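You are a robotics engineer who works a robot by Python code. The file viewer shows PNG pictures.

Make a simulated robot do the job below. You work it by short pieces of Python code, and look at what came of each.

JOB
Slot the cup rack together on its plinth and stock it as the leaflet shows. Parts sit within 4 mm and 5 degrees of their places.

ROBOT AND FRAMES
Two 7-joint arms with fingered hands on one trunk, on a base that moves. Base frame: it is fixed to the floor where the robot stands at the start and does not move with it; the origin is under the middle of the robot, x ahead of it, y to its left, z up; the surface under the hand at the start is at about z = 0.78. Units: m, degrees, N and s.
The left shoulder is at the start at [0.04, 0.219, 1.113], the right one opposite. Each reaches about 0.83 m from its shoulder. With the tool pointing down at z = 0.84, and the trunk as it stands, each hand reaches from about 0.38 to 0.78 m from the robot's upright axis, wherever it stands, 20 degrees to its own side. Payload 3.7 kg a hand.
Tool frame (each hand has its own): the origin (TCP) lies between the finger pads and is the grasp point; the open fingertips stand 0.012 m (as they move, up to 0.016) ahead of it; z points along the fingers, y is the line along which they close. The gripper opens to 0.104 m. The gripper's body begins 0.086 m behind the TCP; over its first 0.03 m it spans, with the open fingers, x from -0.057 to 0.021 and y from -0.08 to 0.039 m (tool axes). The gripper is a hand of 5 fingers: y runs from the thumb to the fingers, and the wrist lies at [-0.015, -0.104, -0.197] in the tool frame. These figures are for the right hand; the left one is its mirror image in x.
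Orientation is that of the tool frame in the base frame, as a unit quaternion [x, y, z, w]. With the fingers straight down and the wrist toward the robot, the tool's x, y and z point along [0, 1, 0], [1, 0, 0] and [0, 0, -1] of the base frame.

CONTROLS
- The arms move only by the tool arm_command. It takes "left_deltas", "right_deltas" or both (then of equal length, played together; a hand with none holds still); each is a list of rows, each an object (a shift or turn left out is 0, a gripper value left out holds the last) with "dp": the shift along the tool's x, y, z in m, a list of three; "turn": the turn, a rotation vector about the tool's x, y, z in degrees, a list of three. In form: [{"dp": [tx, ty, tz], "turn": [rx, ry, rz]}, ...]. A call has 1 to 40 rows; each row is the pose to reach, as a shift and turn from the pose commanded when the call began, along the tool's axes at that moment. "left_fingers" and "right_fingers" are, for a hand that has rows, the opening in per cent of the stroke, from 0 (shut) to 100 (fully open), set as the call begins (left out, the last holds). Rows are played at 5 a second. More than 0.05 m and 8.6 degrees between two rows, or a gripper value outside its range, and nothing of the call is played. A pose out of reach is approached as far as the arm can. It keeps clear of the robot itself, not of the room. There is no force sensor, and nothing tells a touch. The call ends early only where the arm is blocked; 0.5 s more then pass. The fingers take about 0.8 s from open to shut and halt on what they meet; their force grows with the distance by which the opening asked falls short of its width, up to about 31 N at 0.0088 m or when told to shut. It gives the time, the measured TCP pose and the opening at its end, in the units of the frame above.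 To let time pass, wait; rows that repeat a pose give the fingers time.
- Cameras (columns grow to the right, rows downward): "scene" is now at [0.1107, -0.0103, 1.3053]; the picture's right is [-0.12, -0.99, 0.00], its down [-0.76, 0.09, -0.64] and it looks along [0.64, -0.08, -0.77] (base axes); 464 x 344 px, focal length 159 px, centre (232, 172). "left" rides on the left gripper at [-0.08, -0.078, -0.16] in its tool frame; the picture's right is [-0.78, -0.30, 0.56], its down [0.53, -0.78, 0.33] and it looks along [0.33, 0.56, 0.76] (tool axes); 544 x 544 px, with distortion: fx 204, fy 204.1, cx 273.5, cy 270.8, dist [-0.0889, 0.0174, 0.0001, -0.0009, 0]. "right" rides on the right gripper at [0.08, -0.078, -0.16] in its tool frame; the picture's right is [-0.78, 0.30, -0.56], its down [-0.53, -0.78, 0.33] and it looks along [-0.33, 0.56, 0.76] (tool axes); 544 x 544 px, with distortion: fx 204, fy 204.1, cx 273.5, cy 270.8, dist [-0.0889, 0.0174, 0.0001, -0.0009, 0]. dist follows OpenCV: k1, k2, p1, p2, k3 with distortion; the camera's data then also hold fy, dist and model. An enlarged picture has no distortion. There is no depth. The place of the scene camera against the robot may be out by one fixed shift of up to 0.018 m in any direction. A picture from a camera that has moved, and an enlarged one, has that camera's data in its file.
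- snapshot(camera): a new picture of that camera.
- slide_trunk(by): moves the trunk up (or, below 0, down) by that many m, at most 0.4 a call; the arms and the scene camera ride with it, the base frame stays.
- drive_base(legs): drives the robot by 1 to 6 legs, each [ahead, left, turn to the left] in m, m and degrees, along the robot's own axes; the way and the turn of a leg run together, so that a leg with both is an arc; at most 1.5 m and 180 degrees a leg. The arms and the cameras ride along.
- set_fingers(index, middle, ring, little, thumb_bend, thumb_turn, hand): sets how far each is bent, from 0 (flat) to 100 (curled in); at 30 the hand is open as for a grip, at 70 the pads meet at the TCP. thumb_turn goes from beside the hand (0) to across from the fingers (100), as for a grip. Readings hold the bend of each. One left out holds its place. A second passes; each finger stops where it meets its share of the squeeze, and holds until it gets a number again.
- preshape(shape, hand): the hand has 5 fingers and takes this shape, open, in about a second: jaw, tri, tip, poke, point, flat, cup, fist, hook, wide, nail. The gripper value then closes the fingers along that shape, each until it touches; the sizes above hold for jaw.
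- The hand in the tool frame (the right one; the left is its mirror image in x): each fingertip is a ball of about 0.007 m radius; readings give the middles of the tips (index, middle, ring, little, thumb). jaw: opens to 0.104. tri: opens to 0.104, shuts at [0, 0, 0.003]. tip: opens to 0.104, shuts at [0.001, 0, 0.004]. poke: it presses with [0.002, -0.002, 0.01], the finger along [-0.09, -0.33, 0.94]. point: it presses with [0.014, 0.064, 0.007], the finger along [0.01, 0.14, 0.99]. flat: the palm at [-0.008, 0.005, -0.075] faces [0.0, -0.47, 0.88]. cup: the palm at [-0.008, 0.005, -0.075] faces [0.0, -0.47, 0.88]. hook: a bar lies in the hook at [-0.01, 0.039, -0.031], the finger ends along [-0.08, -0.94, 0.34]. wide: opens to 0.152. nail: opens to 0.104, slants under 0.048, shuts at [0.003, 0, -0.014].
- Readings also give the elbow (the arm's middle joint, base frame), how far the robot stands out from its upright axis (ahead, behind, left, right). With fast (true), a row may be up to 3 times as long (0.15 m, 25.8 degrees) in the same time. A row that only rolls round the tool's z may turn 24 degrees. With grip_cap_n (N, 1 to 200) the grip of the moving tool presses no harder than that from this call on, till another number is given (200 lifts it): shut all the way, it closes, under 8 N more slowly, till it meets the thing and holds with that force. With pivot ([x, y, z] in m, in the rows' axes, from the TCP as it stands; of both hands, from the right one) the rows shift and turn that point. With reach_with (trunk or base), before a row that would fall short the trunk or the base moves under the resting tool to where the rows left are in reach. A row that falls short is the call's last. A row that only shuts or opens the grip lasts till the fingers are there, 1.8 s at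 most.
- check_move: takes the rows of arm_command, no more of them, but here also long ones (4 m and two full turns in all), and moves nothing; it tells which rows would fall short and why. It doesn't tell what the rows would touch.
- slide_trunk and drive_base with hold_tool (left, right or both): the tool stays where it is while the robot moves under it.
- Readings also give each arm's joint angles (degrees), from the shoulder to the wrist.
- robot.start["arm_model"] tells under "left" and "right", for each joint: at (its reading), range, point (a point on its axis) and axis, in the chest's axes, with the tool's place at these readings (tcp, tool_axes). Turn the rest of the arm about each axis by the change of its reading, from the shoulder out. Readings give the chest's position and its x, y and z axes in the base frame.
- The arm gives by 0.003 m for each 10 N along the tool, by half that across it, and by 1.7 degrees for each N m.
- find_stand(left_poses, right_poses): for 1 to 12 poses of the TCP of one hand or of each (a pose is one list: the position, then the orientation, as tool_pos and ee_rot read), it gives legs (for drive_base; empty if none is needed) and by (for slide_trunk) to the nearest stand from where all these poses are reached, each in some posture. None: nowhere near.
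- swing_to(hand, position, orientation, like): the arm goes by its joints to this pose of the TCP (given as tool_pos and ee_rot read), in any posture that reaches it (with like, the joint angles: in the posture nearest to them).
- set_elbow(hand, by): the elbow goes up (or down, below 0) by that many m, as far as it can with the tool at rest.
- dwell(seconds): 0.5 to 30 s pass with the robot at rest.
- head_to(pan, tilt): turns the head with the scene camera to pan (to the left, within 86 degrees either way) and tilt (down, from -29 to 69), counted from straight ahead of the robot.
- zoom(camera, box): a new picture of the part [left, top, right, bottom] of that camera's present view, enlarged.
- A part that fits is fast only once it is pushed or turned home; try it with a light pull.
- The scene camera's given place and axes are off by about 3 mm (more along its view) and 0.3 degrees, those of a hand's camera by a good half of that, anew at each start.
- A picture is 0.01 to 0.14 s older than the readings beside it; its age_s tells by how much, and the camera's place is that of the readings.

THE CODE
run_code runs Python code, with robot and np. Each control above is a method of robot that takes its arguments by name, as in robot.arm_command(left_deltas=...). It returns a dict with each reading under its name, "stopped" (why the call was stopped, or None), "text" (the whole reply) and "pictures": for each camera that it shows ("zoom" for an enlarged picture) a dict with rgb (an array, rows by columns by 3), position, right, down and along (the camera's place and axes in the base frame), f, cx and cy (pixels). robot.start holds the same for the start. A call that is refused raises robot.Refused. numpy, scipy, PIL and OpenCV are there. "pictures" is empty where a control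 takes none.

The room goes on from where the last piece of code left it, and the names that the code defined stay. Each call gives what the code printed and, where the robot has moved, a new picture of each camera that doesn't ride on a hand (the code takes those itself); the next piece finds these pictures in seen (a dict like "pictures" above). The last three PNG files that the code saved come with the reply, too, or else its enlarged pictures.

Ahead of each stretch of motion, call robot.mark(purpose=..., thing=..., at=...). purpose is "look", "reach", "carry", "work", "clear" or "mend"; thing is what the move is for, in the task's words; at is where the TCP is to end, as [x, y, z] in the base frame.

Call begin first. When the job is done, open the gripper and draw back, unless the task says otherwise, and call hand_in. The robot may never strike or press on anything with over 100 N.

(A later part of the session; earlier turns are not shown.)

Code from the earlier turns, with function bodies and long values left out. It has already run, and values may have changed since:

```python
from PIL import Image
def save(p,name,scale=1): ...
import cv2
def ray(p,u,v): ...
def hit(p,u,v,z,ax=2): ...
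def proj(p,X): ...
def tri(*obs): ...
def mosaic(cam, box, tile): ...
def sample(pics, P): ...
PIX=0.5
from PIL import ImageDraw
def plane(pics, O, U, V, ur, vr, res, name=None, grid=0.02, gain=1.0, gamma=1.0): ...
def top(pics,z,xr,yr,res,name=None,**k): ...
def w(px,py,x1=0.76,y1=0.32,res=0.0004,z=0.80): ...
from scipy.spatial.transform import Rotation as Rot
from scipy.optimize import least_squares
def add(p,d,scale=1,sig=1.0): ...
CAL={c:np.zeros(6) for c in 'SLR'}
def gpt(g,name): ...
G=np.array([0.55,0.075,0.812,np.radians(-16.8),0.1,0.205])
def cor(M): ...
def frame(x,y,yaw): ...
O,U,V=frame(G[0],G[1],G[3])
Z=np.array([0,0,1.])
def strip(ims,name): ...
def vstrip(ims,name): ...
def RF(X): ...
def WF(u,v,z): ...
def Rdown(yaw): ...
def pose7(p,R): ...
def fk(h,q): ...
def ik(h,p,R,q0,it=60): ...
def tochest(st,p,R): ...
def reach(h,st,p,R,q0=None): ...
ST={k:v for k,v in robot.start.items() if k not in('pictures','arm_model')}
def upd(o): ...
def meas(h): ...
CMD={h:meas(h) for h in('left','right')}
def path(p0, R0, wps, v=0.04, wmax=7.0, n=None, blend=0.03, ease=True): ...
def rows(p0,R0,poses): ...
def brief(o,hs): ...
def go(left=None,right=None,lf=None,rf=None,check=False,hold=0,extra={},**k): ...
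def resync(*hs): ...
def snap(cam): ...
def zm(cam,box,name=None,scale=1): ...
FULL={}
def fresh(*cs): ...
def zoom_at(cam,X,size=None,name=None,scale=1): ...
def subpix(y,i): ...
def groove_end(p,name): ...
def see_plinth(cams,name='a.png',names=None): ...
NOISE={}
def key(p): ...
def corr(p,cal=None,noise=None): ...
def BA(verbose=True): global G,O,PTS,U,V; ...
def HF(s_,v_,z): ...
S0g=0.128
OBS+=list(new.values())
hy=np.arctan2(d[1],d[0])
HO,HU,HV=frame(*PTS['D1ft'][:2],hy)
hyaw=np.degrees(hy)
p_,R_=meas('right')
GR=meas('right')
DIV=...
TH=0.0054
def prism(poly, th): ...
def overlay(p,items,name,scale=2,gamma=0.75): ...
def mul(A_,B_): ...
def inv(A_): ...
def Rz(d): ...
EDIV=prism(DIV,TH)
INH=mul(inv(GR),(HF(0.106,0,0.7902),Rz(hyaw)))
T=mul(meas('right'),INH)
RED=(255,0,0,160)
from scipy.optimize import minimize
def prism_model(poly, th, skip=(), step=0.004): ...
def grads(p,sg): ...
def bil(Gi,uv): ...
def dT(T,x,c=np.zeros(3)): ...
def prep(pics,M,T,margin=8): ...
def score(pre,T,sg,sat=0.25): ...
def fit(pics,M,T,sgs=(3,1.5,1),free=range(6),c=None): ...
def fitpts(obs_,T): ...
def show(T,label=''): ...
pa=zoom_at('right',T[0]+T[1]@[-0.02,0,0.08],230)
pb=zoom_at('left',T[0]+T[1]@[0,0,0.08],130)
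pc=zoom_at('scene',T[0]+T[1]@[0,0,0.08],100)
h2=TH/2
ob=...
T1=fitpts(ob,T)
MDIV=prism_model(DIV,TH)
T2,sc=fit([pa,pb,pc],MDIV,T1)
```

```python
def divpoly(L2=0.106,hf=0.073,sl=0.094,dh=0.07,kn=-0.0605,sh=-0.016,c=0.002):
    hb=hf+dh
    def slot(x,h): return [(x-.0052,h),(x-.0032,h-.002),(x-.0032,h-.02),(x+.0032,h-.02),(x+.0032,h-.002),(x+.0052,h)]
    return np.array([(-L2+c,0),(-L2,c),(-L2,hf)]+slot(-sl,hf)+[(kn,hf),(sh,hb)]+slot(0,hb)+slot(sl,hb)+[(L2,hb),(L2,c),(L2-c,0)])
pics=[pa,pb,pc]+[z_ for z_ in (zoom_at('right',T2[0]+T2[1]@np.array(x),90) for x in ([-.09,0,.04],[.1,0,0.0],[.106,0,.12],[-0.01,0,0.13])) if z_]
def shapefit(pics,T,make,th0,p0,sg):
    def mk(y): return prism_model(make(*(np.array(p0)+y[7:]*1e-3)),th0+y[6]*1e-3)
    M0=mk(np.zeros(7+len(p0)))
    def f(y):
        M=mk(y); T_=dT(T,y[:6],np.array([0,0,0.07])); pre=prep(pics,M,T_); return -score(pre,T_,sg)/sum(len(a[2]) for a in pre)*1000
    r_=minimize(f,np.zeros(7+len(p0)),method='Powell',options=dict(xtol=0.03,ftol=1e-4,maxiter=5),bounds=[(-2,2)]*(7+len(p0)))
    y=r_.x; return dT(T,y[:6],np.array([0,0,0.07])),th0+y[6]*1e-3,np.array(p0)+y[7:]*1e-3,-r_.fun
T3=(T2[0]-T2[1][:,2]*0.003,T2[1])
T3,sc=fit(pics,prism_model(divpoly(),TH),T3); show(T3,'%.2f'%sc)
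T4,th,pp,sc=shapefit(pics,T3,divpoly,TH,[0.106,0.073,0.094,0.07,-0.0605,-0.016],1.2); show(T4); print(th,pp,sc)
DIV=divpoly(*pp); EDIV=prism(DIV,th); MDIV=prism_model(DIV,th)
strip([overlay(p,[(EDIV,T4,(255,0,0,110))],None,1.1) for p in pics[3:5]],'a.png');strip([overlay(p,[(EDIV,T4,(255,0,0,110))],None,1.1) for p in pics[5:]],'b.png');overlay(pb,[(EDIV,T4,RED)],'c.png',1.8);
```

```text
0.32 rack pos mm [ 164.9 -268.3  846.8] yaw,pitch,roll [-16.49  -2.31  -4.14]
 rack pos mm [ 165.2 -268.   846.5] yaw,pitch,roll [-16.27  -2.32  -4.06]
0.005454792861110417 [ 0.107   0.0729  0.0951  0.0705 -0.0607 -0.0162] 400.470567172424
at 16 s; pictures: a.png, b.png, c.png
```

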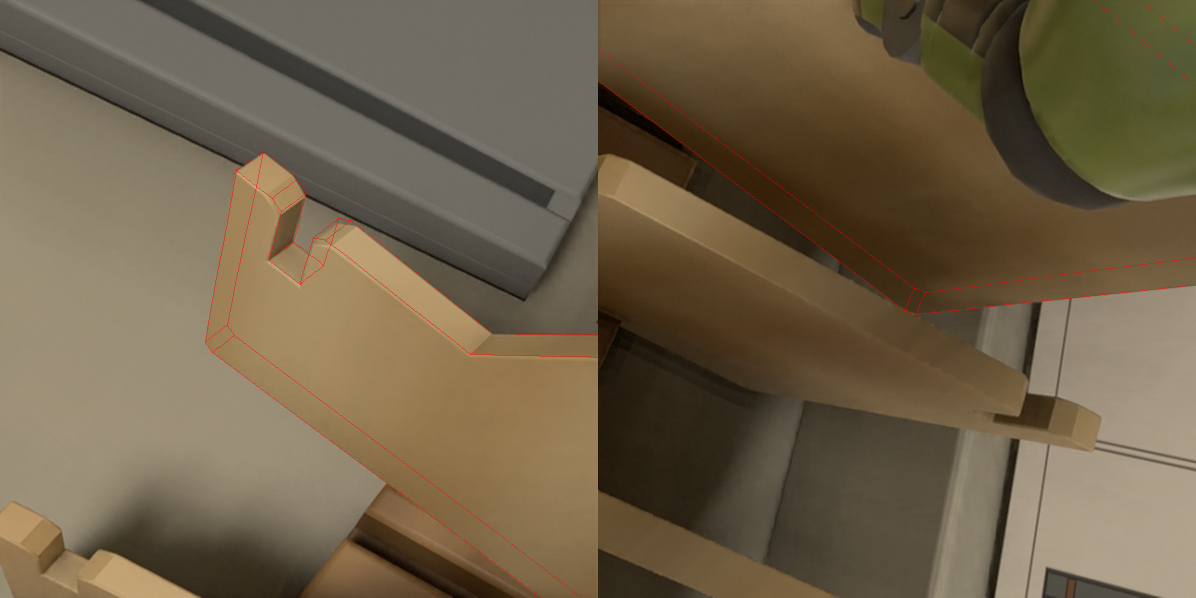

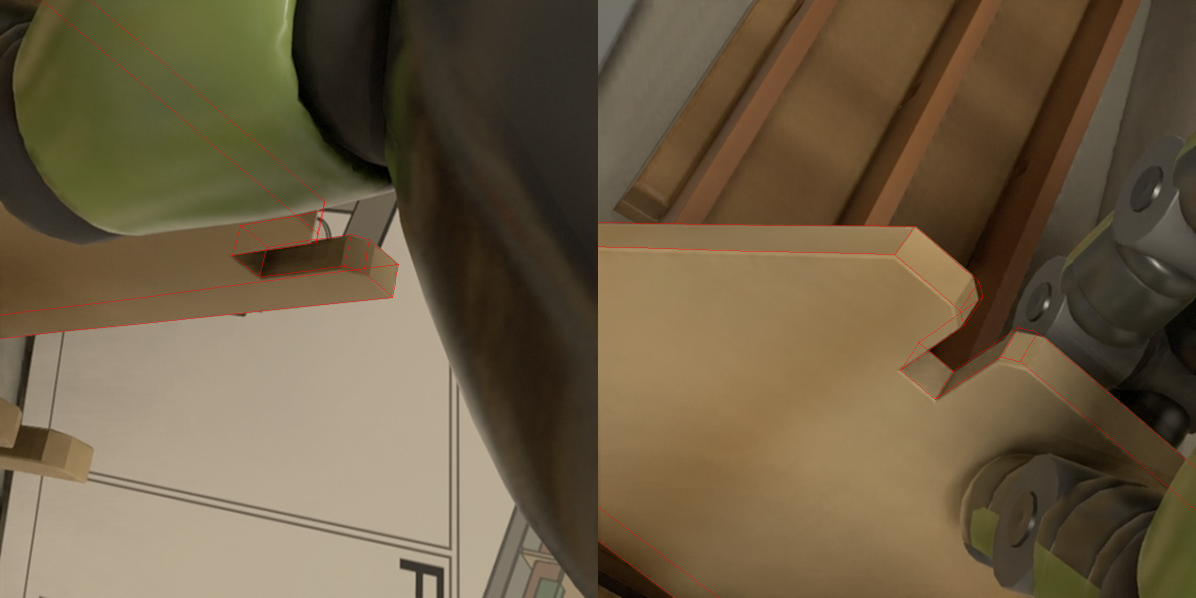

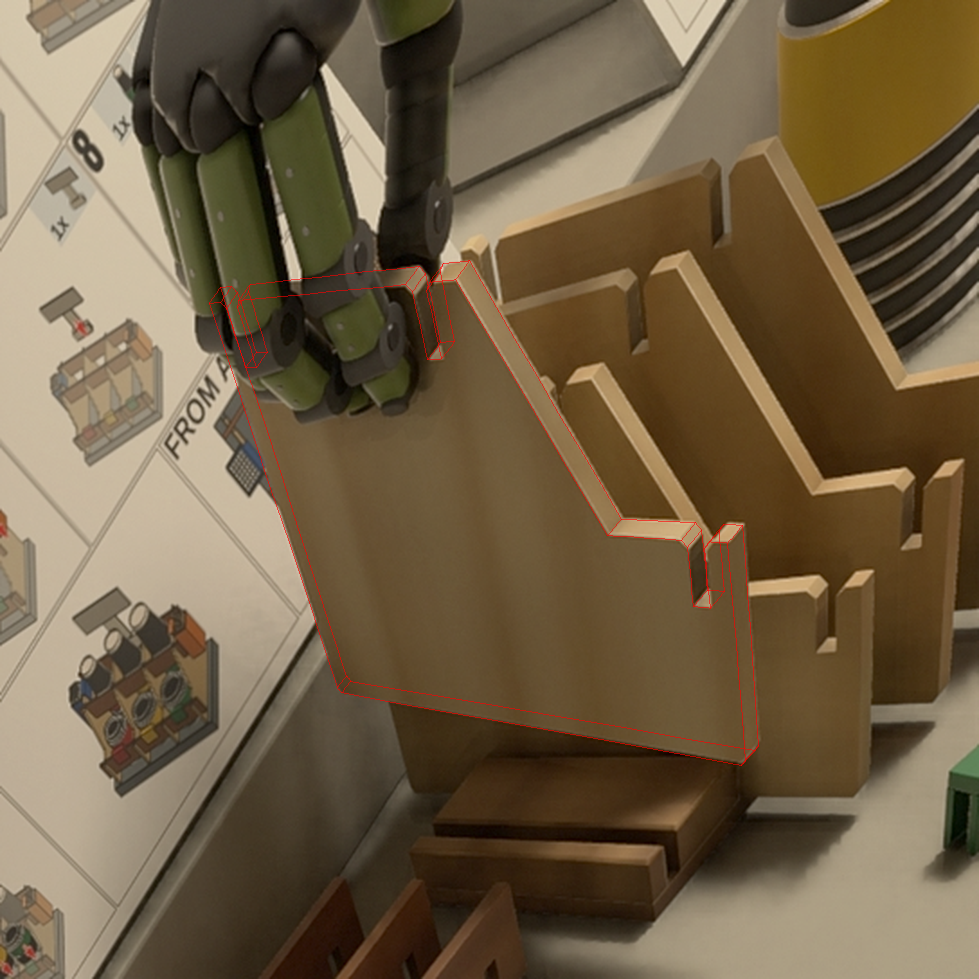

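```python
TH=0.0055; DIV=divpoly(0.1067,0.0728,0.0948,0.0703,-0.0606,-0.016); EDIV=prism(DIV,TH); MDIV=prism_model(DIV,TH)
T4,sc=fit(pics,MDIV,T4,sgs=(1.2,)); show(T4)
INH=mul(inv(meas('right')),T4)
def RK(): return np.stack([U,V,Z],1)
def objT(u,v,z,yaw=0): return (WF(u,v,z),RK()@Rz(yaw))
def tcp(T): return mul(T,inv(INH))
resync('right')
vg=1.5*G[4]
wr=[tcp(objT(0.05,-0.10,0.86)),tcp(objT(0.0,vg,0.84)),tcp(objT(0,vg,G[2]+0.008))]
go(right=wr,check=True)
go(right=wr,v=0.035)
def see_obj(h,M,E,spots,T=None,sgs=(4,2,1.2),cams=('right','left','scene'),free=range(6)):
    fresh(*cams); T=T or mul(meas(h),INH); pics=[]
    for cam in cams:
        for x,size in spots[cam]:
            p=zoom_at(cam,T[0]+T[1]@np.array(x),size)
            if p: pics.append(p)
    show(T,'expected'); T,sc=fit(pics,M,T,sgs=sgs,free=free); show(T,'fit %.2f'%sc)
    return T,pics
def sheet(pics,items,names=('a.png','b.png','c.png'),per=2,scale=1.25):
    for i,n in enumerate(names):
        if pics[i*per:(i+1)*per]: strip([overlay(p,items,None,scale*544/p['rgb'].shape[1]) for p in pics[i*per:(i+1)*per]],n)
def EG():
    E=[]
    for i in range(4):
        c=(1.5-i)*G[4]; P=[(sx*G[5]/2,c+sy*.0032,0) for sx,sy in((1,1),(1,-1),(-1,-1),(-1,1))]
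        E+=[(P[k],P[(k+1)%4]) for k in range(4)]
    return (np.array(E),objT(0,0,G[2]),(0,255,255,130))
SPD={'right':[((-0.09,0,0.04),110),((0.1,0,0.03),130),((-0.02,0,0.08),230)],'left':[((-0.05,0,0.05),120),((0.05,0,0.07),120)],'scene':[((0,0,0.07),77)]}
T,pics=see_obj('right',MDIV,EDIV,SPD)
sheet(pics,[(EDIV,T,(255,0,0,110)),EG()])
```

```text
rack pos mm [ 165.  -268.1  846.7] yaw,pitch,roll [-16.33  -2.31  -4.08]
14 rows; every row is in reach
right fingertips at the last pose, as now bent (base frame): [[0.607, 0.223, 0.936], [0.623, 0.219, 0.937], [0.641, 0.214, 0.939], [0.655, 0.211, 0.952], [0.61, 0.207, 0.937]]
t 19.6 stopped None
  right rack [0.0196 0.1512 0.9392] meas-cmd mm [-1.2 -0.4  0.3] deg [ 0.18 -0.28  0.1 ] w 0.0 elbow [-0.01 -0.25  1.12] q [ 91. -13. -87.  50. 107. -54. -26.]
expected rack pos mm [ -0.8 150.6 812.7] yaw,pitch,roll [ 0.09 -0.22  0.25]
fit 0.37 rack pos mm [  0.6 152.1 812.4] yaw,pitch,roll [ 0.81 -0.88 -0.21]
at 20 s; pictures: scene, a.png, b.png, c.png
```

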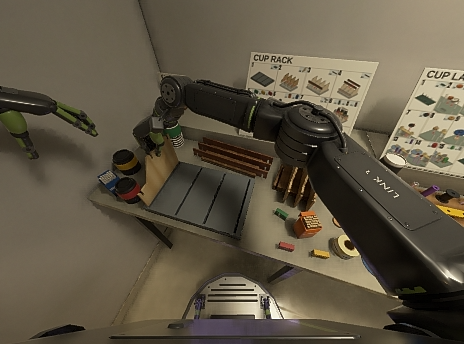

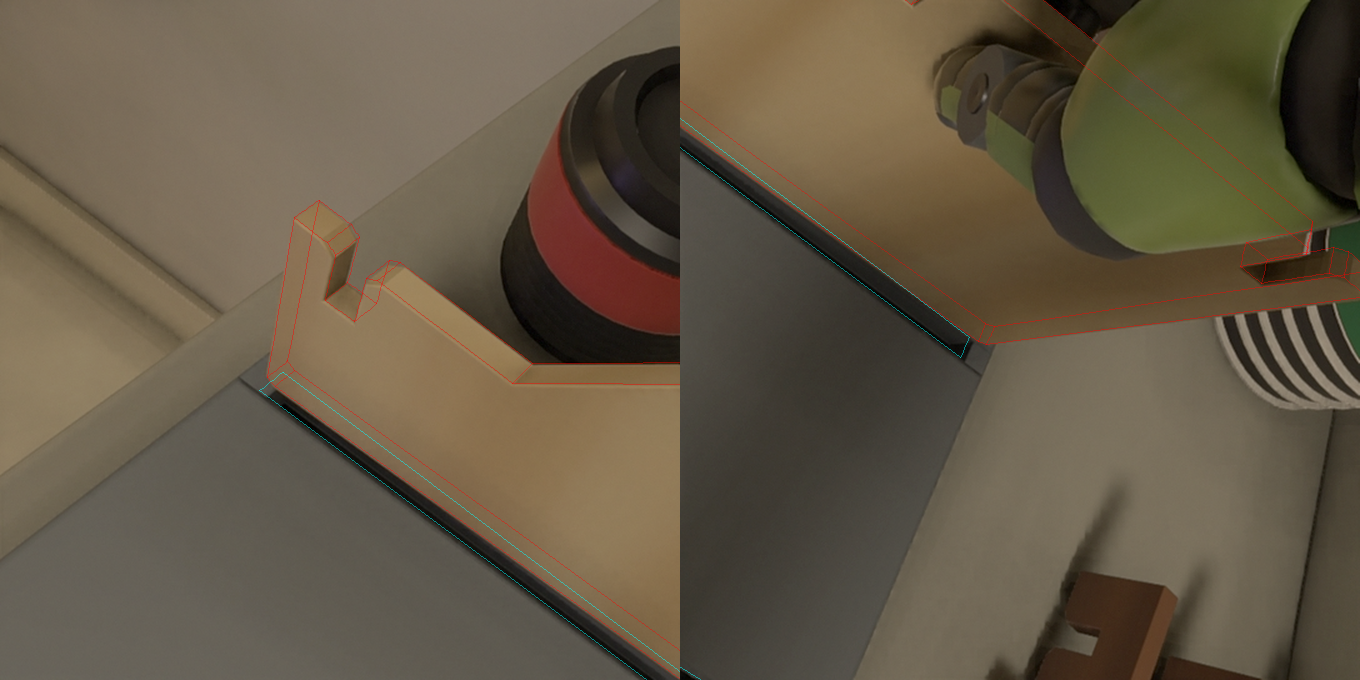

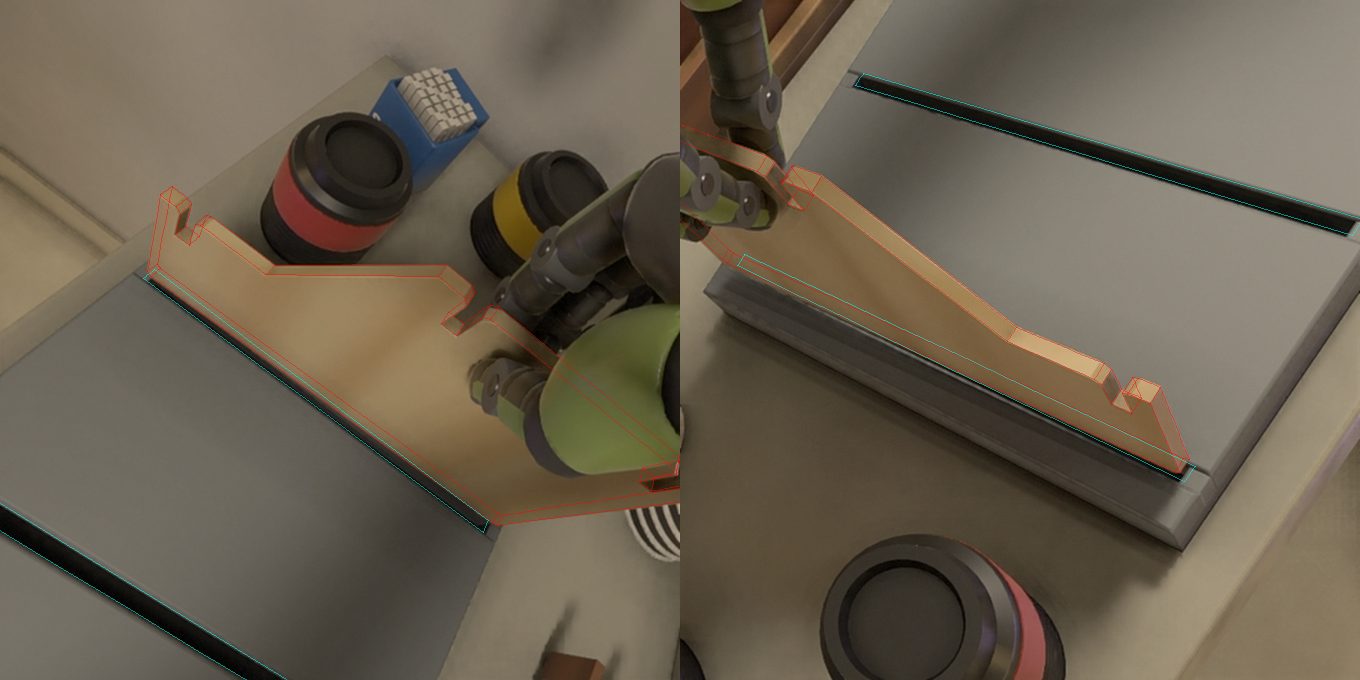

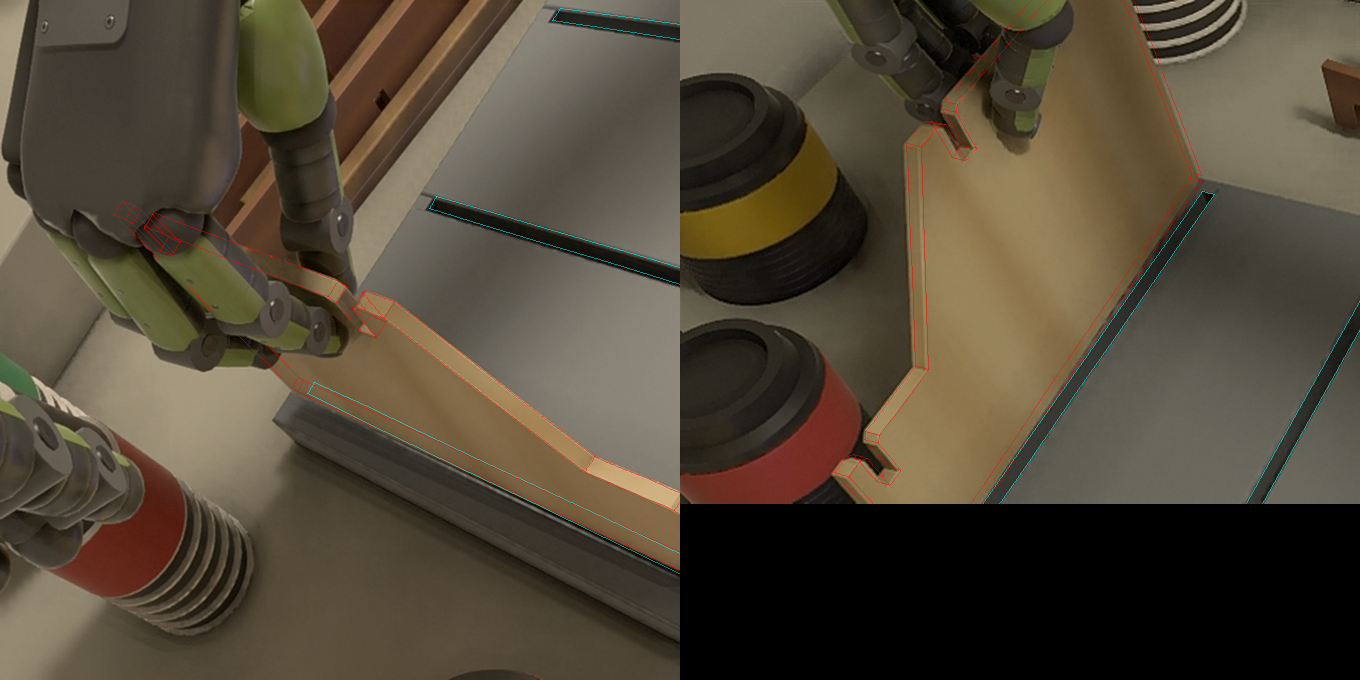

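```python
new=see_plinth(['scene','left','right'])
```

```text
sG1b (np.float64(-0.04), np.float64(0.11), np.float32(6.8)); sG2b (np.float64(-0.2), np.float64(0.09), np.float32(6.8)); sG3b (np.float64(-0.11), np.float64(0.17), np.float32(6.7)); sG4b (np.float64(-0.24), np.float64(0.17), np.float32(6.5)); sG1f (np.float64(-0.26), np.float64(-0.05), np.float32(6.5)); sG2f (np.float64(-0.07), np.float64(-0.07), np.float32(6.9)); sG3f (np.float64(-0.17), np.float64(-0.04), np.float32(7.0)); sG4f (np.float64(-1.22), np.float64(-0.12), np.float32(6.3)); 
lG1b (np.float64(8.34), np.float64(-0.01), np.float32(6.9)); lG2b (np.float64(1.4), np.float64(1.51), np.float32(6.4)); lG3b (np.float64(1.3), np.float64(1.71), np.float32(6.5)); lG4b (np.float64(1.37), np.float64(1.61), np.float32(6.4)); lG1f (np.float64(5.05), np.float64(1.21), np.float32(6.0)); lG2f (np.float64(1.07), np.float64(1.39), np.float32(6.5)); lG3f (np.float64(0.95), np.float64(1.55), np.float32(6.8)); lG4f (np.float64(1.26), np.float64(1.7), np.float32(6.2)); 
rG1b (np.float64(-0.17), np.float64(1.94), np.float32(6.7)); rG2b (np.float64(-0.35), np.float64(1.93), np.float32(6.3)); rG1f (np.float64(-3.66), np.float64(-5.36), np.float32(6.2)); rG2f (np.float64(-0.19), np.float64(1.92), np.float32(6.2));
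at 20 s; pictures: a.png
```

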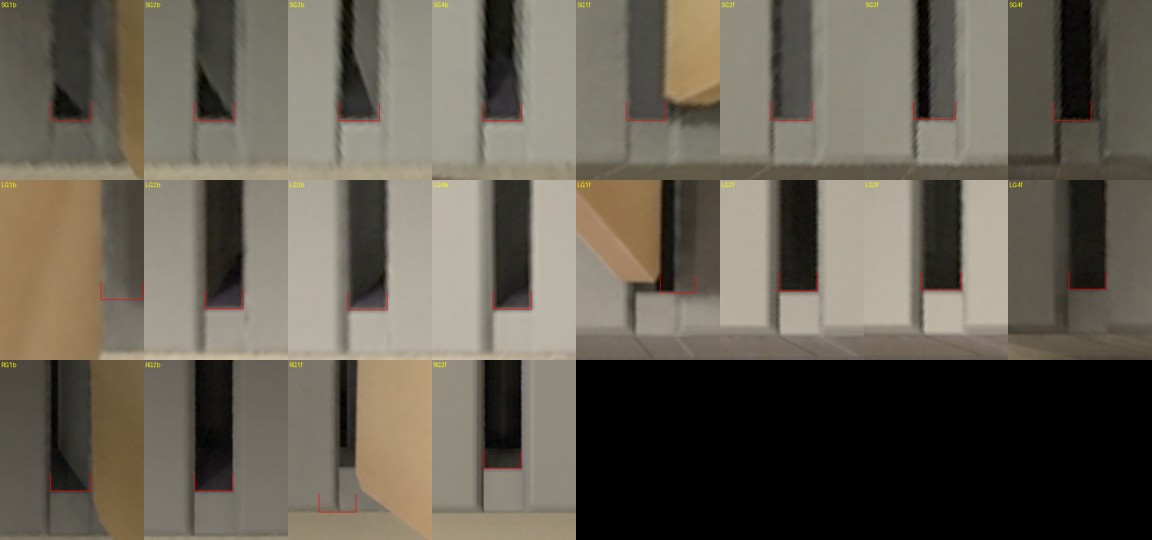

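```python
print(FULL['left']['position'],FULL['left']['along'],[ (k) for k in NOISE if k[0]=='L'])
OBS+=[v for k,v in new.items() if k not in('SG4f','SG1f','LG1b','LG1f','RG1f')]
NZ=np.array([.0006]*3+[np.radians(.09)]*3)
def BA(verbose=True):
    global G,PTS,O,U,V
    names=sorted({o[1] for o in OBS if not o[1].startswith('G')}); names=[n for n in names if len({key(o[0]) for o in OBS if o[1]==n})>1]
    OB=[o for o in OBS if o[1][0]=='G' or o[1] in names]
    keys=sorted({key(o[0]) for o in OB}); ki={k:i for i,k in enumerate(keys)}; ni={n:i for i,n in enumerate(names)}
    X0=[tri(*[(corr(o[0]),o[2],o[3]) for o in OB if o[1]==n])[0] for n in names]
    x0=np.concatenate([CAL['S'],CAL['L'],CAL['R'],G,np.ravel([NOISE.get(k,np.zeros(6)) for k in keys]),np.ravel(X0)]); a=24+6*len(keys)
    Rms=np.zeros((len(keys),3,3));Ps=np.zeros((len(keys),3));xy=[];fs=[];oi=[]
    for p,n,u,v,sg in OB:
        i=ki[key(p)]; Rm=np.stack([p['right'],p['down'],p['along']],1); U_,_,Vt=np.linalg.svd(Rm); Rms[i]=U_@Vt; Ps[i]=p['position']; oi.append(i)
        d=np.linalg.solve(Rm,ray(p,u,v)[1]); xy.append(d[:2]/d[2]); fs.append(p['f']/sg*d[2])
    xy=np.array(xy);fs=np.array(fs);oi=np.array(oi); ci=np.array(['SLR'.index(k[0]) for k in keys]); nzs=np.where((ci==0)[:,None],NZ*0.5,NZ)
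    def f(x):
        cal=x[:18].reshape(3,6)[ci]; g=x[18:24]; nz=x[24:a].reshape(-1,6); P=x[a:].reshape(-1,3)
        pos=Ps+np.where((ci==0)[:,None],cal[:,:3],np.einsum('kij,kj->ki',Rms,cal[:,:3]))+nz[:,:3]
        R2=Rms@Rot.from_rotvec(cal[:,3:]+nz[:,3:]).as_matrix()
        gp={n:gpt(g,n) for n in ['G%d%s'%(i,e) for e in 'bf' for i in(1,2,3,4)]}
        X=np.array([gp[o[1]] if o[1][0]=='G' else P[ni[o[1]]] for o in OB])
        d=np.einsum('kji,kj->ki',R2[oi],X-pos[oi]); r=(d[:,:2]/d[:,2:]-xy)*fs[:,None]
        pr=[x[:3]/0.009,x[3:6]/np.radians(.3),[(g[4]-0.1)/0.0001]]
        for e in (x[6:12],x[12:18]): pr+=[e[:3]/[.0017,.0017,.0025],e[3:]/np.radians(.18)]
        return np.concatenate([r.ravel()]+pr+[(nz/nzs).ravel()])
    sol=least_squares(f,x0,x_scale=0.001,loss='soft_l1',f_scale=2.5)
    x=sol.x; CAL['S']=x[:6];CAL['L']=x[6:12];CAL['R']=x[12:18];G=x[18:24];PTS=dict(zip(names,x[a:].reshape(-1,3)))
    for k,nz in zip(keys,x[24:a].reshape(-1,6)): NOISE[k]=nz
    O,U,V=frame(G[0],G[1],G[3])
    if verbose:
        sd=np.sqrt(np.diag(np.linalg.pinv(sol.jac.T@sol.jac)))
        for i,c in enumerate('SLR'): print(c,CAL[c][:3]*1000,np.degrees(CAL[c][3:]),'sd',np.round(sd[6*i:6*i+3]*1000,1))
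        print('G',G,np.degrees(G[3]),'sd',np.round(sd[18:24]*1000,1)); rr=f(x)[:2*len(OB)].reshape(-1,2); print('rms %.2f'%rr.std(), [(o[0]['cam'],o[1],np.round(e,1).tolist()) for o,e in zip(OB,rr) if np.hypot(*e)>2.5])
        print('noise rms mm,deg',x[24:a].reshape(-1,6)[:,:3].std()*1000,np.degrees(x[24:a].reshape(-1,6)[:,3:].std()))
BA()
for k,v in NOISE.items(): print(k[:4],np.round(v[:3]*1000,2),np.round(np.degrees(v[3:]),2))
T,sc=fit(pics,MDIV,T,sgs=(3,1.5,1.1)); show(T,'%.2f'%sc)
for sel in (pics[:3],pics[3:5],pics[5:]): show(fit(sel,MDIV,T,sgs=(1.5,1.1))[0])
T4_,th,pp,sc=shapefit(pics,T,divpoly,TH,[0.1063,0.073,0.0945,0.07,-0.0605,-0.016],1.2); show(T4_); print(th,pp,sc)
sheet(pics,[(EDIV,T,(255,0,0,110)),EG()])
```

```text
[0.4223 0.3567 1.2094] [ 0.6283 -0.1523 -0.763 ] [('L', np.float64(0.4586), np.float64(0.1636), np.float64(1.2029), np.float64(0.5553), np.float64(0.3338), np.float64(-0.7617)), ('L', np.float64(0.4614), np.float64(0.1632), np.float64(1.202), np.float64(0.5542), np.float64(0.3329), np.float64(-0.763)), ('L', np.float64(0.4208), np.float64(0.3549), np.float64(1.2092), np.float64(0.6273), np.float64(-0.1533), np.float64(-0.7636))]
S [  4.8222   1.1011 -10.0895] [-0.2085  0.0348  0.1229] sd [1.  1.1 1.7]
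L [-0.6216  1.6204 -3.4181] [-0.0232 -0.1645 -0.026 ] sd [1.  0.9 1.4]
R [ 0.607  -0.1669  2.7899] [-0.0509  0.0162  0.0866] sd [1.  0.8 1.3]
G [ 0.5516  0.0744  0.8054 -0.2934  0.1     0.2131] -16.812885424968567 sd [0.6 0.6 1.6 1.4 0.1 0.2]
rms 0.39 []
noise rms mm,deg 0.22807502079776631 0.033842808509379145
('L', np.float64(0.4586), np.float64(0.1636), np.float64(1.2029)) [-0.06 -0.11 -0.3 ] [0.   0.02 0.01]
('L', np.float64(0.4614), np.float64(0.1632), np.float64(1.202)) [-0.08 -0.23  0.15] [-0.07 -0.01 -0.06]
('R', np.float64(0.4235), np.float64(-0.0686), np.float64(1.2479)) [ 0.25 -0.13 -0.62] [ 0.    0.05 -0.04]
('R', np.float64(0.5476), np.float64(-0.1032), np.float64(1.2469)) [-0.39 -0.11  0.01] [ 0.02 -0.01  0.09]
('S', np.float64(0.1115), np.float64(0.0005), np.float64(1.3054)) [-0.07 -0.03  0.03] [-0.    0.01 -0.01]
('S', np.float64(0.234), np.float64(-0.0337), np.float64(1.3055)) [ 0.   -0.02  0.04] [-0.    0.    0.01]
('L', np.float64(0.4208), np.float64(0.3549), np.float64(1.2092)) [0.51 0.49 0.29] [ 0.01 -0.1   0.01]
('R', np.float64(0.5476), np.float64(-0.2693), np.float64(1.1164)) [0.23 0.34 0.35] [-0.03 -0.   -0.02]
('S', np.float64(0.2342), np.float64(-0.0339), np.float64(1.3084)) [ 0.06  0.03 -0.04] [ 0.   -0.01 -0.  ]
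('L', np.float64(0.4223), np.float64(0.3567), np.float64(1.2094)) [-0.24 -0.1  -0.03] [0.04 0.05 0.03]
('R', np.float64(0.5277), np.float64(0.1333), np.float64(1.0944)) [-0.23 -0.13  0.15] [ 0.   -0.04  0.  ]
('S', np.float64(0.2348), np.float64(-0.0309), np.float64(1.305)) [ 0.01  0.03 -0.04] [-0.01 -0.01  0.  ]
0.38 rack pos mm [ -0.8 151.4 814.2] yaw,pitch,roll [ 0.99 -1.08 -0.1 ]
 rack pos mm [ -1.1 151.8 812.7] yaw,pitch,roll [ 0.87 -0.77 -0.26]
 rack pos mm [  0.3 150.9 813. ] yaw,pitch,roll [ 1.   -1.23 -0.14]
 rack pos mm [  0.2 153.6 811.9] yaw,pitch,roll [ 0.97 -0.8  -0.17]
 rack pos mm [ -1.3 151.3 814.4] yaw,pitch,roll [ 0.93 -0.84 -0.1 ]
0.005513804732041672 [ 0.1059  0.0729  0.0941  0.0697 -0.0602 -0.0163] 414.46721062722327
at 20 s; pictures: a.png, b.png, c.png
```

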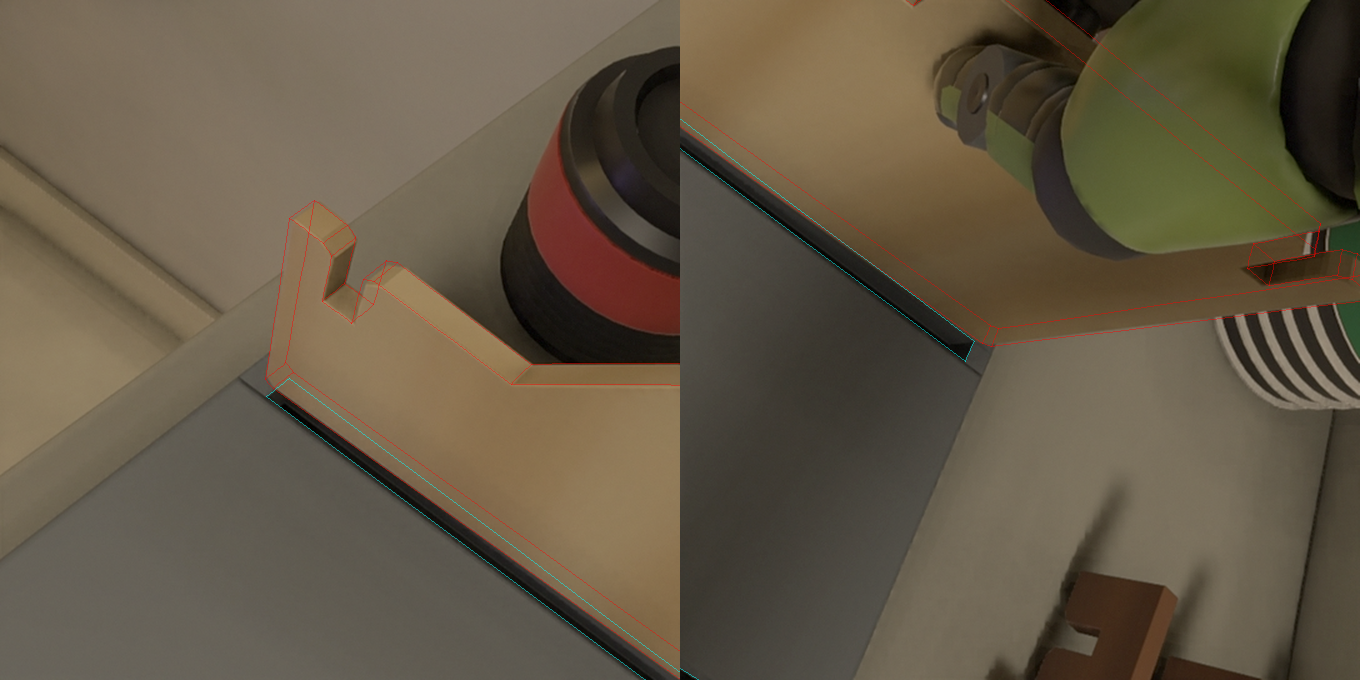

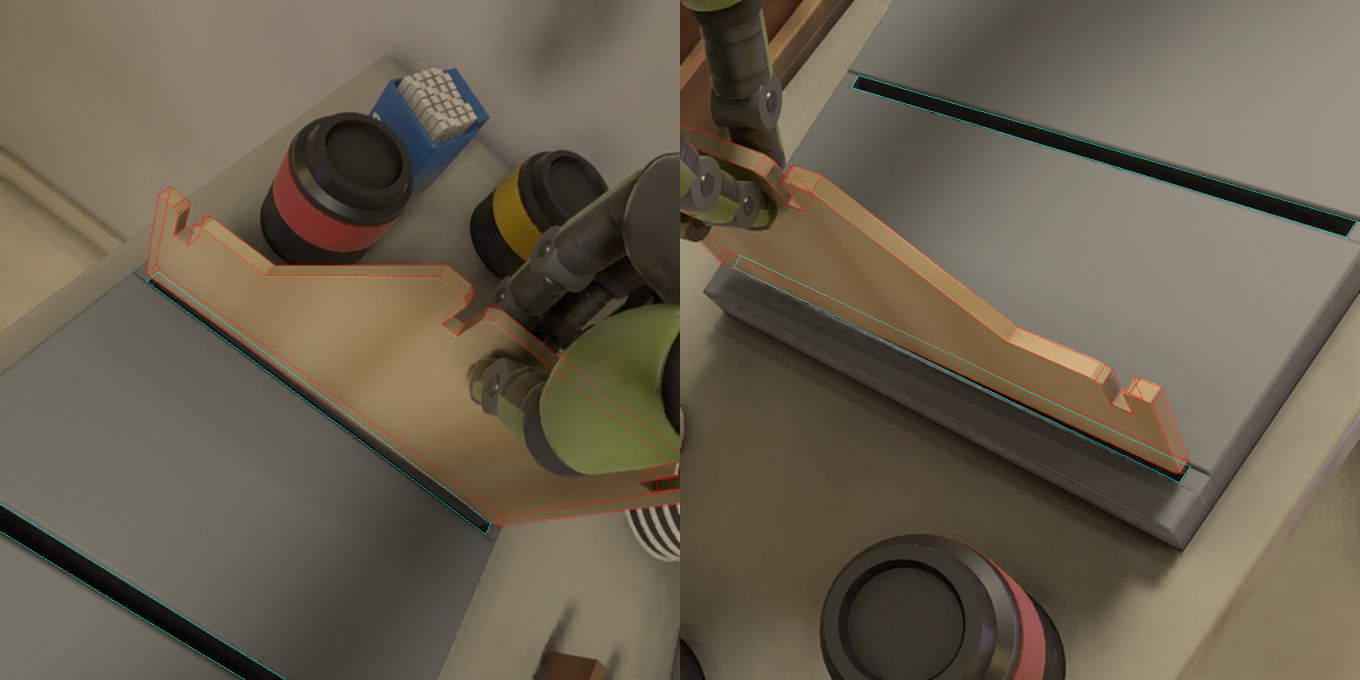

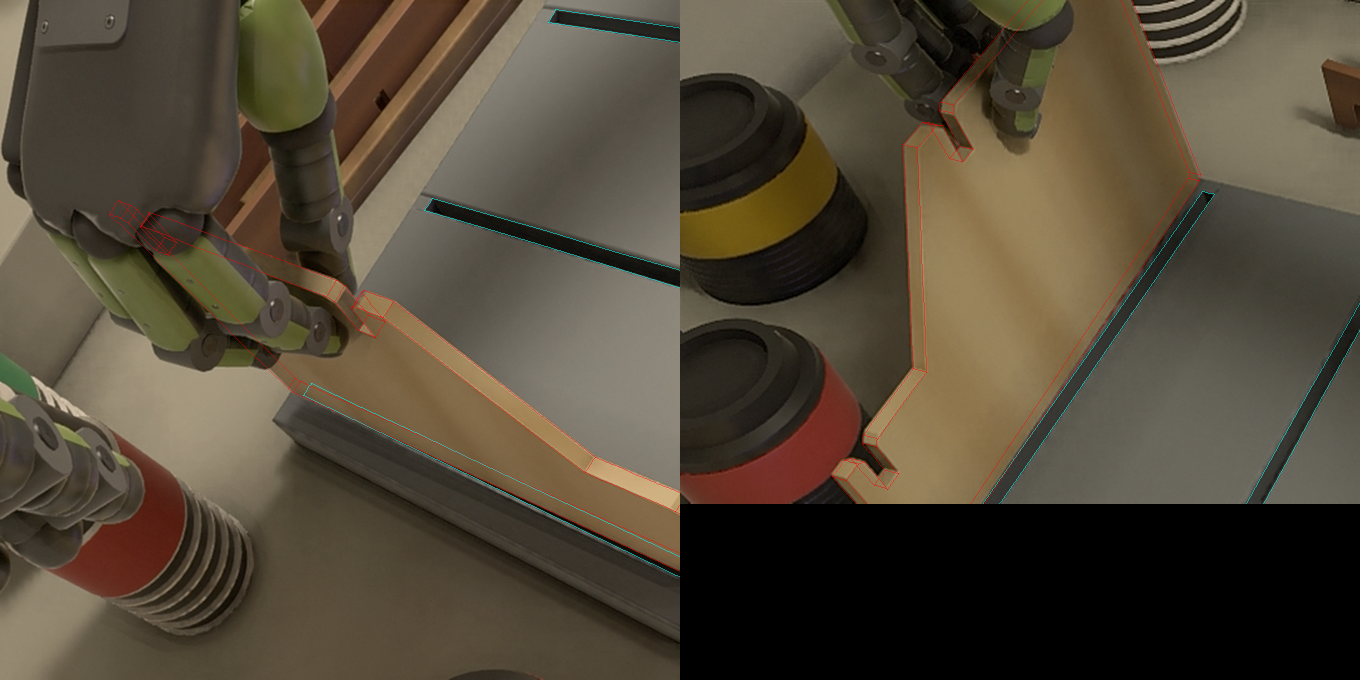

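```python
DIV=divpoly(0.106,0.073,0.094,0.07,-0.0602,-0.016); EDIV=prism(DIV,TH); MDIV=prism_model(DIV,TH)
T,sc=fit(pics,MDIV,T4_,sgs=(1.1,)); show(T)
INH=mul(inv(meas('right')),T); resync('right')
def line(h,poses,fingers=None,hold=0,**extra):
    poses=list(poses)+[poses[-1]]*hold
    a={h+'_deltas':rows(*CMD[h],poses)}
    if fingers is not None: a[h+'_fingers']=fingers
    o=upd(robot.arm_command(**a,**extra)); CMD[h]=poses[-1]; brief(o,[h])
    if o.get('stopped'): print(o['text'][:500])
    return o
vg=0.15
line('right',[tcp(objT(0,vg,G[2]+dz)) for dz in (0.006,0.003,0.0,-0.004,-0.008,-0.012,-0.015)])
T,pics=see_obj('right',MDIV,EDIV,SPD)
sheet(pics,[(EDIV,T,(255,0,0,110)),EG()])
```

```text
rack pos mm [ -1.4 151.2 814.2] yaw,pitch,roll [ 0.91 -0.89 -0.11]
t 21.4 stopped None
  right rack [0.0267 0.1484 0.9186] meas-cmd mm [ 4.9 -1.1  3.6] deg [ 0.02  0.02 -0.44] w 0.0001 elbow [-0.01 -0.25  1.1 ] q [ 88. -12. -87.  50. 106. -53. -26.]
expected rack pos mm [  4.8 149.1 793.9] yaw,pitch,roll [-0.44  0.02  0.02]
fit 0.29 rack pos mm [ -0.3 148.9 798.8] yaw,pitch,roll [-0.3   2.51  0.05]
at 21 s; pictures: scene, a.png, b.png, c.png
```

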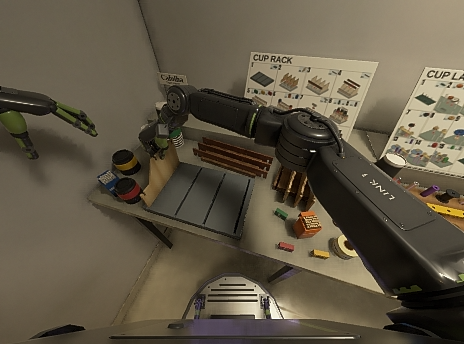

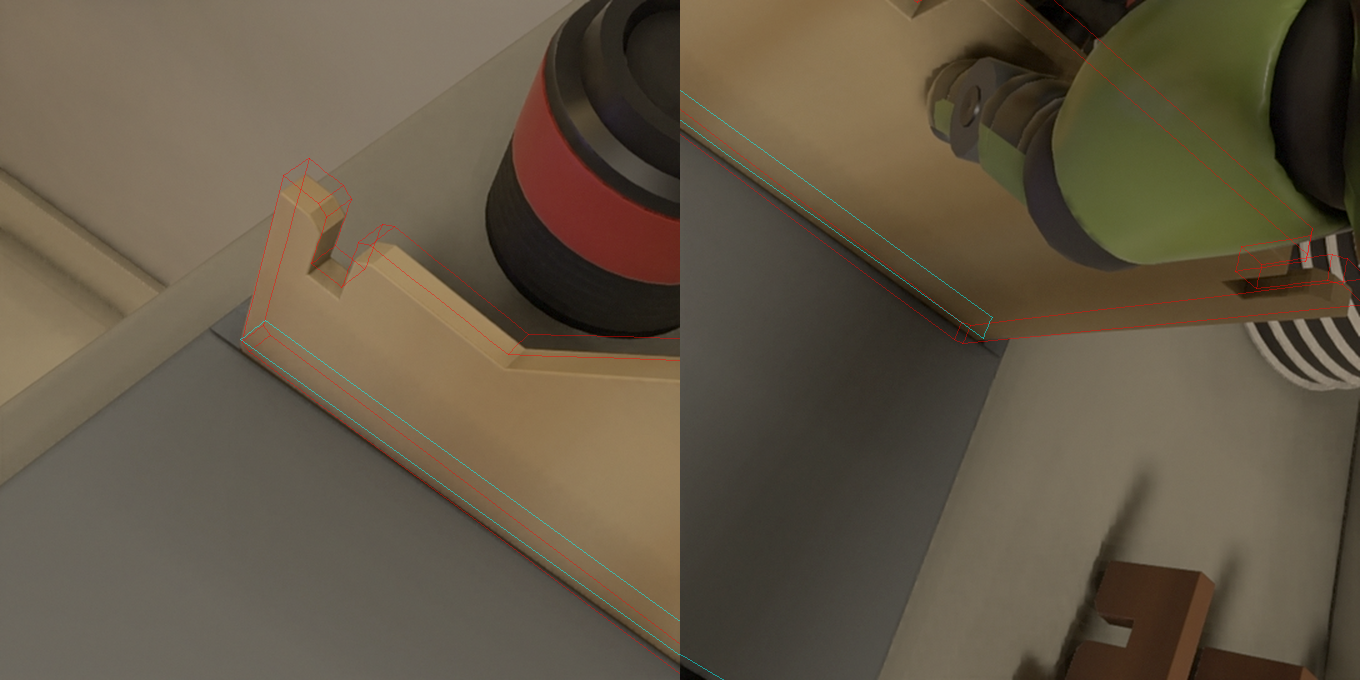

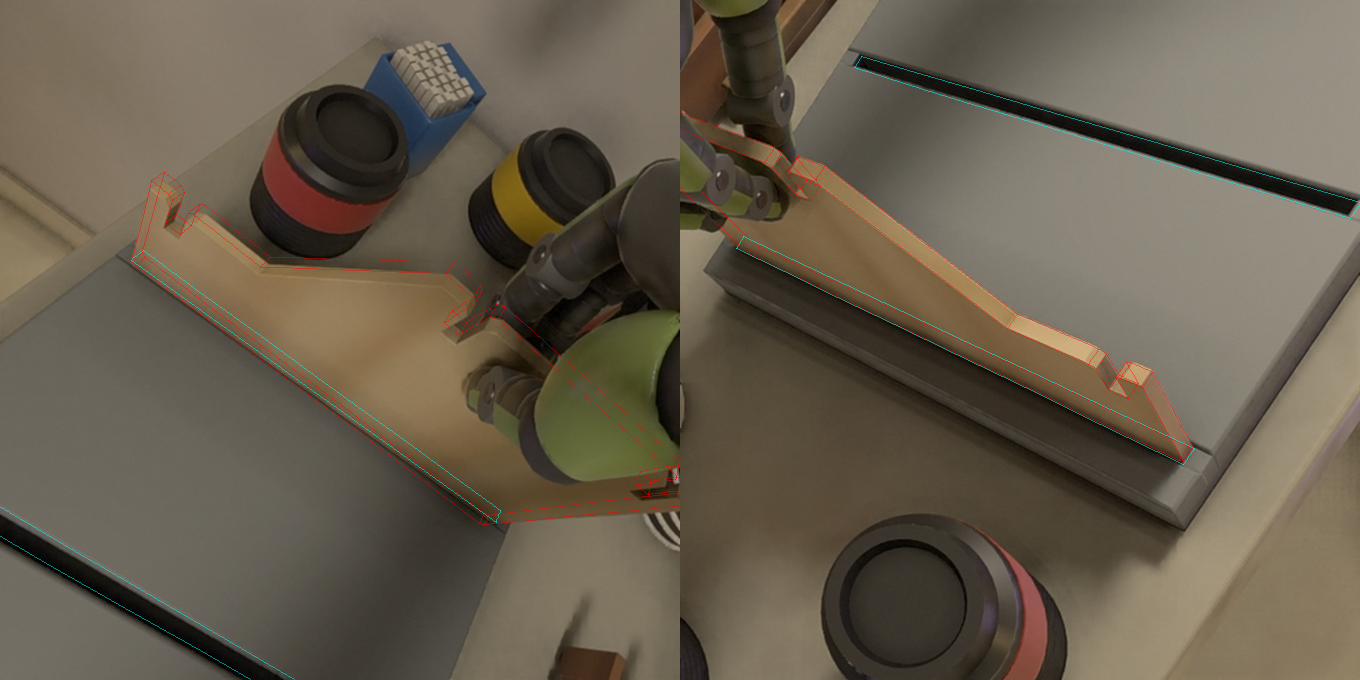

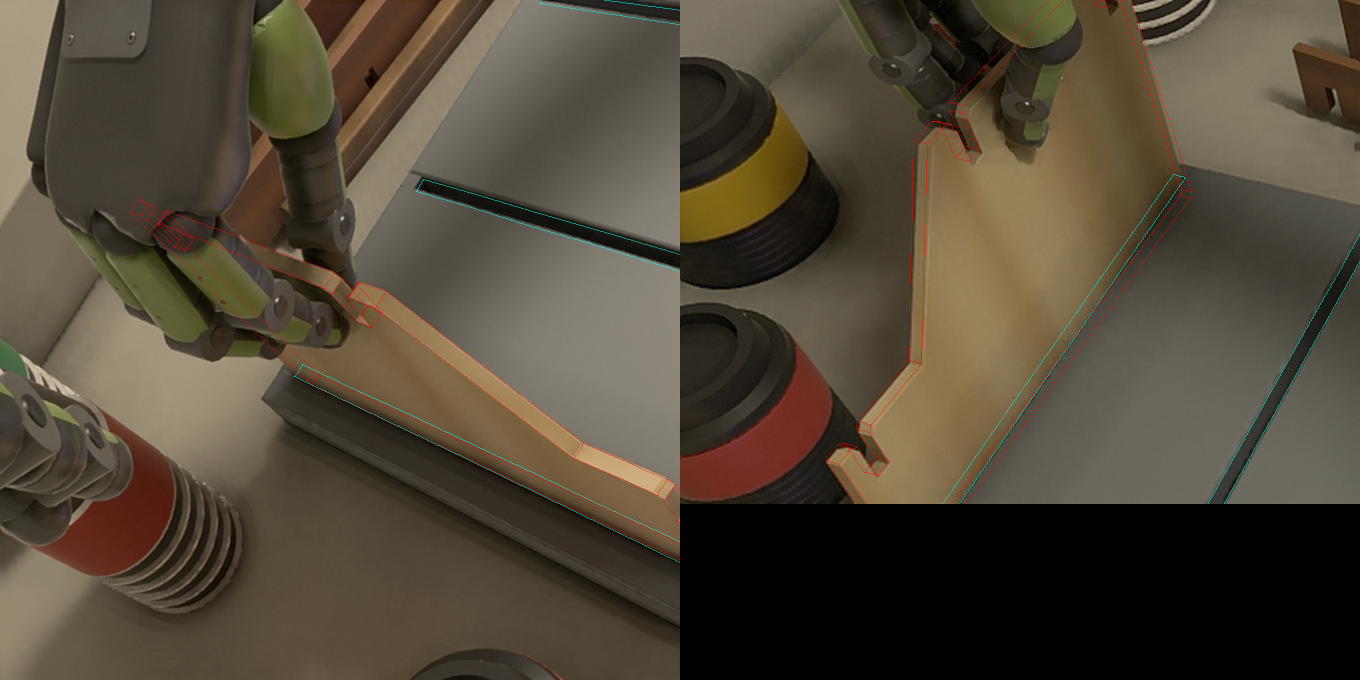

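```python
def register(cams=('right','left','scene'),skip=(),store=True,sheet_name=None):
    for cam in cams:
        ob=[]
        for n in ['G%d%s'%(i,e) for e in 'bf' for i in(1,2,3,4)]:
            if n[:2] in skip or n in skip: continue
            p=zoom_at(cam,gpt(G,n)); r_=groove_end(p,n) if p else None
            if r_ and 5.9<r_[2][2]<7.1 and abs(r_[2][0])<4 and abs(r_[2][1])<4: ob.append((p,n,r_[0],r_[2]))
        if not ob: print(cam,'no plinth marks'); continue
        D=np.array([o[3][:2] for o in ob]); med=np.median(D,0); ob=[o for o,d in zip(ob,D) if np.linalg.norm(d-med)<0.9]
        if not ob: print(cam,'marks disagree',D); continue
        k=key(ob[0][0]); sd=NZ*(0.7 if cam=='scene' else 1.3)
        def f(x): return np.concatenate([(proj(corr(p,noise={k:x*sd}),gpt(G,n))-uv)/0.7 for p,n,uv,_ in ob]+[x])
        r_=least_squares(f,np.zeros(6),loss='soft_l1',f_scale=2); NOISE[k]=r_.x*sd
        print(cam,[o[1] for o in ob],'offset',med,'res %.2f'%r_.fun[:-6].std())
def multifit(pics,M,T,n=10,sd=(2,2,2,1.5,1.5,1.5),seed=0,free=range(6),zmin=None,sg0=2.5):
    rng=np.random.default_rng(seed); c=M[:,:3].mean(0); res=[]; mask=np.zeros(6); mask[list(free)]=1
    if zmin is not None: M=M[(T[0]+M[:,:3]@T[1].T)[:,2]>zmin]
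    for i in range(n):
        T_=dT(T,rng.normal(size=6)*sd*mask*(i>0),c); res.append(fit(pics,M,T_,sgs=(sg0,1.2),free=free))
    res.sort(key=lambda a:-a[1]); print('scores',np.round([a[1] for a in res],3)); return res[0]
register(skip=('G1',))
T,sc=multifit(pics,MDIV,T,zmin=G[2]+0.003); show(T)
for e in(-1,1): print(RF(T[0]+T[1]@[e*0.106,0,0])*1000)
sheet(pics,[(EDIV,T,(255,0,0,110)),EG()])
```

```text
right ['G2b', 'G2f'] offset [-1.275  1.115] res 0.20
left ['G2b', 'G3b', 'G4b', 'G2f', 'G3f', 'G4f'] offset [-1.345  1.37 ] res 0.37
scene ['G2b', 'G3b', 'G4b', 'G2f', 'G3f'] offset [-0.17 -0.03] res 0.14
scores [0.358 0.354 0.354 0.354 0.354 0.354 0.354 0.354 0.354 0.273]
 rack pos mm [ -1.6 150.2 796.1] yaw,pitch,roll [0.01 3.38 0.7 ]
[-107.4584  150.1657  802.3259]
[104.1737 150.219  789.842 ]
at 21 s; pictures: a.png, b.png, c.png
```

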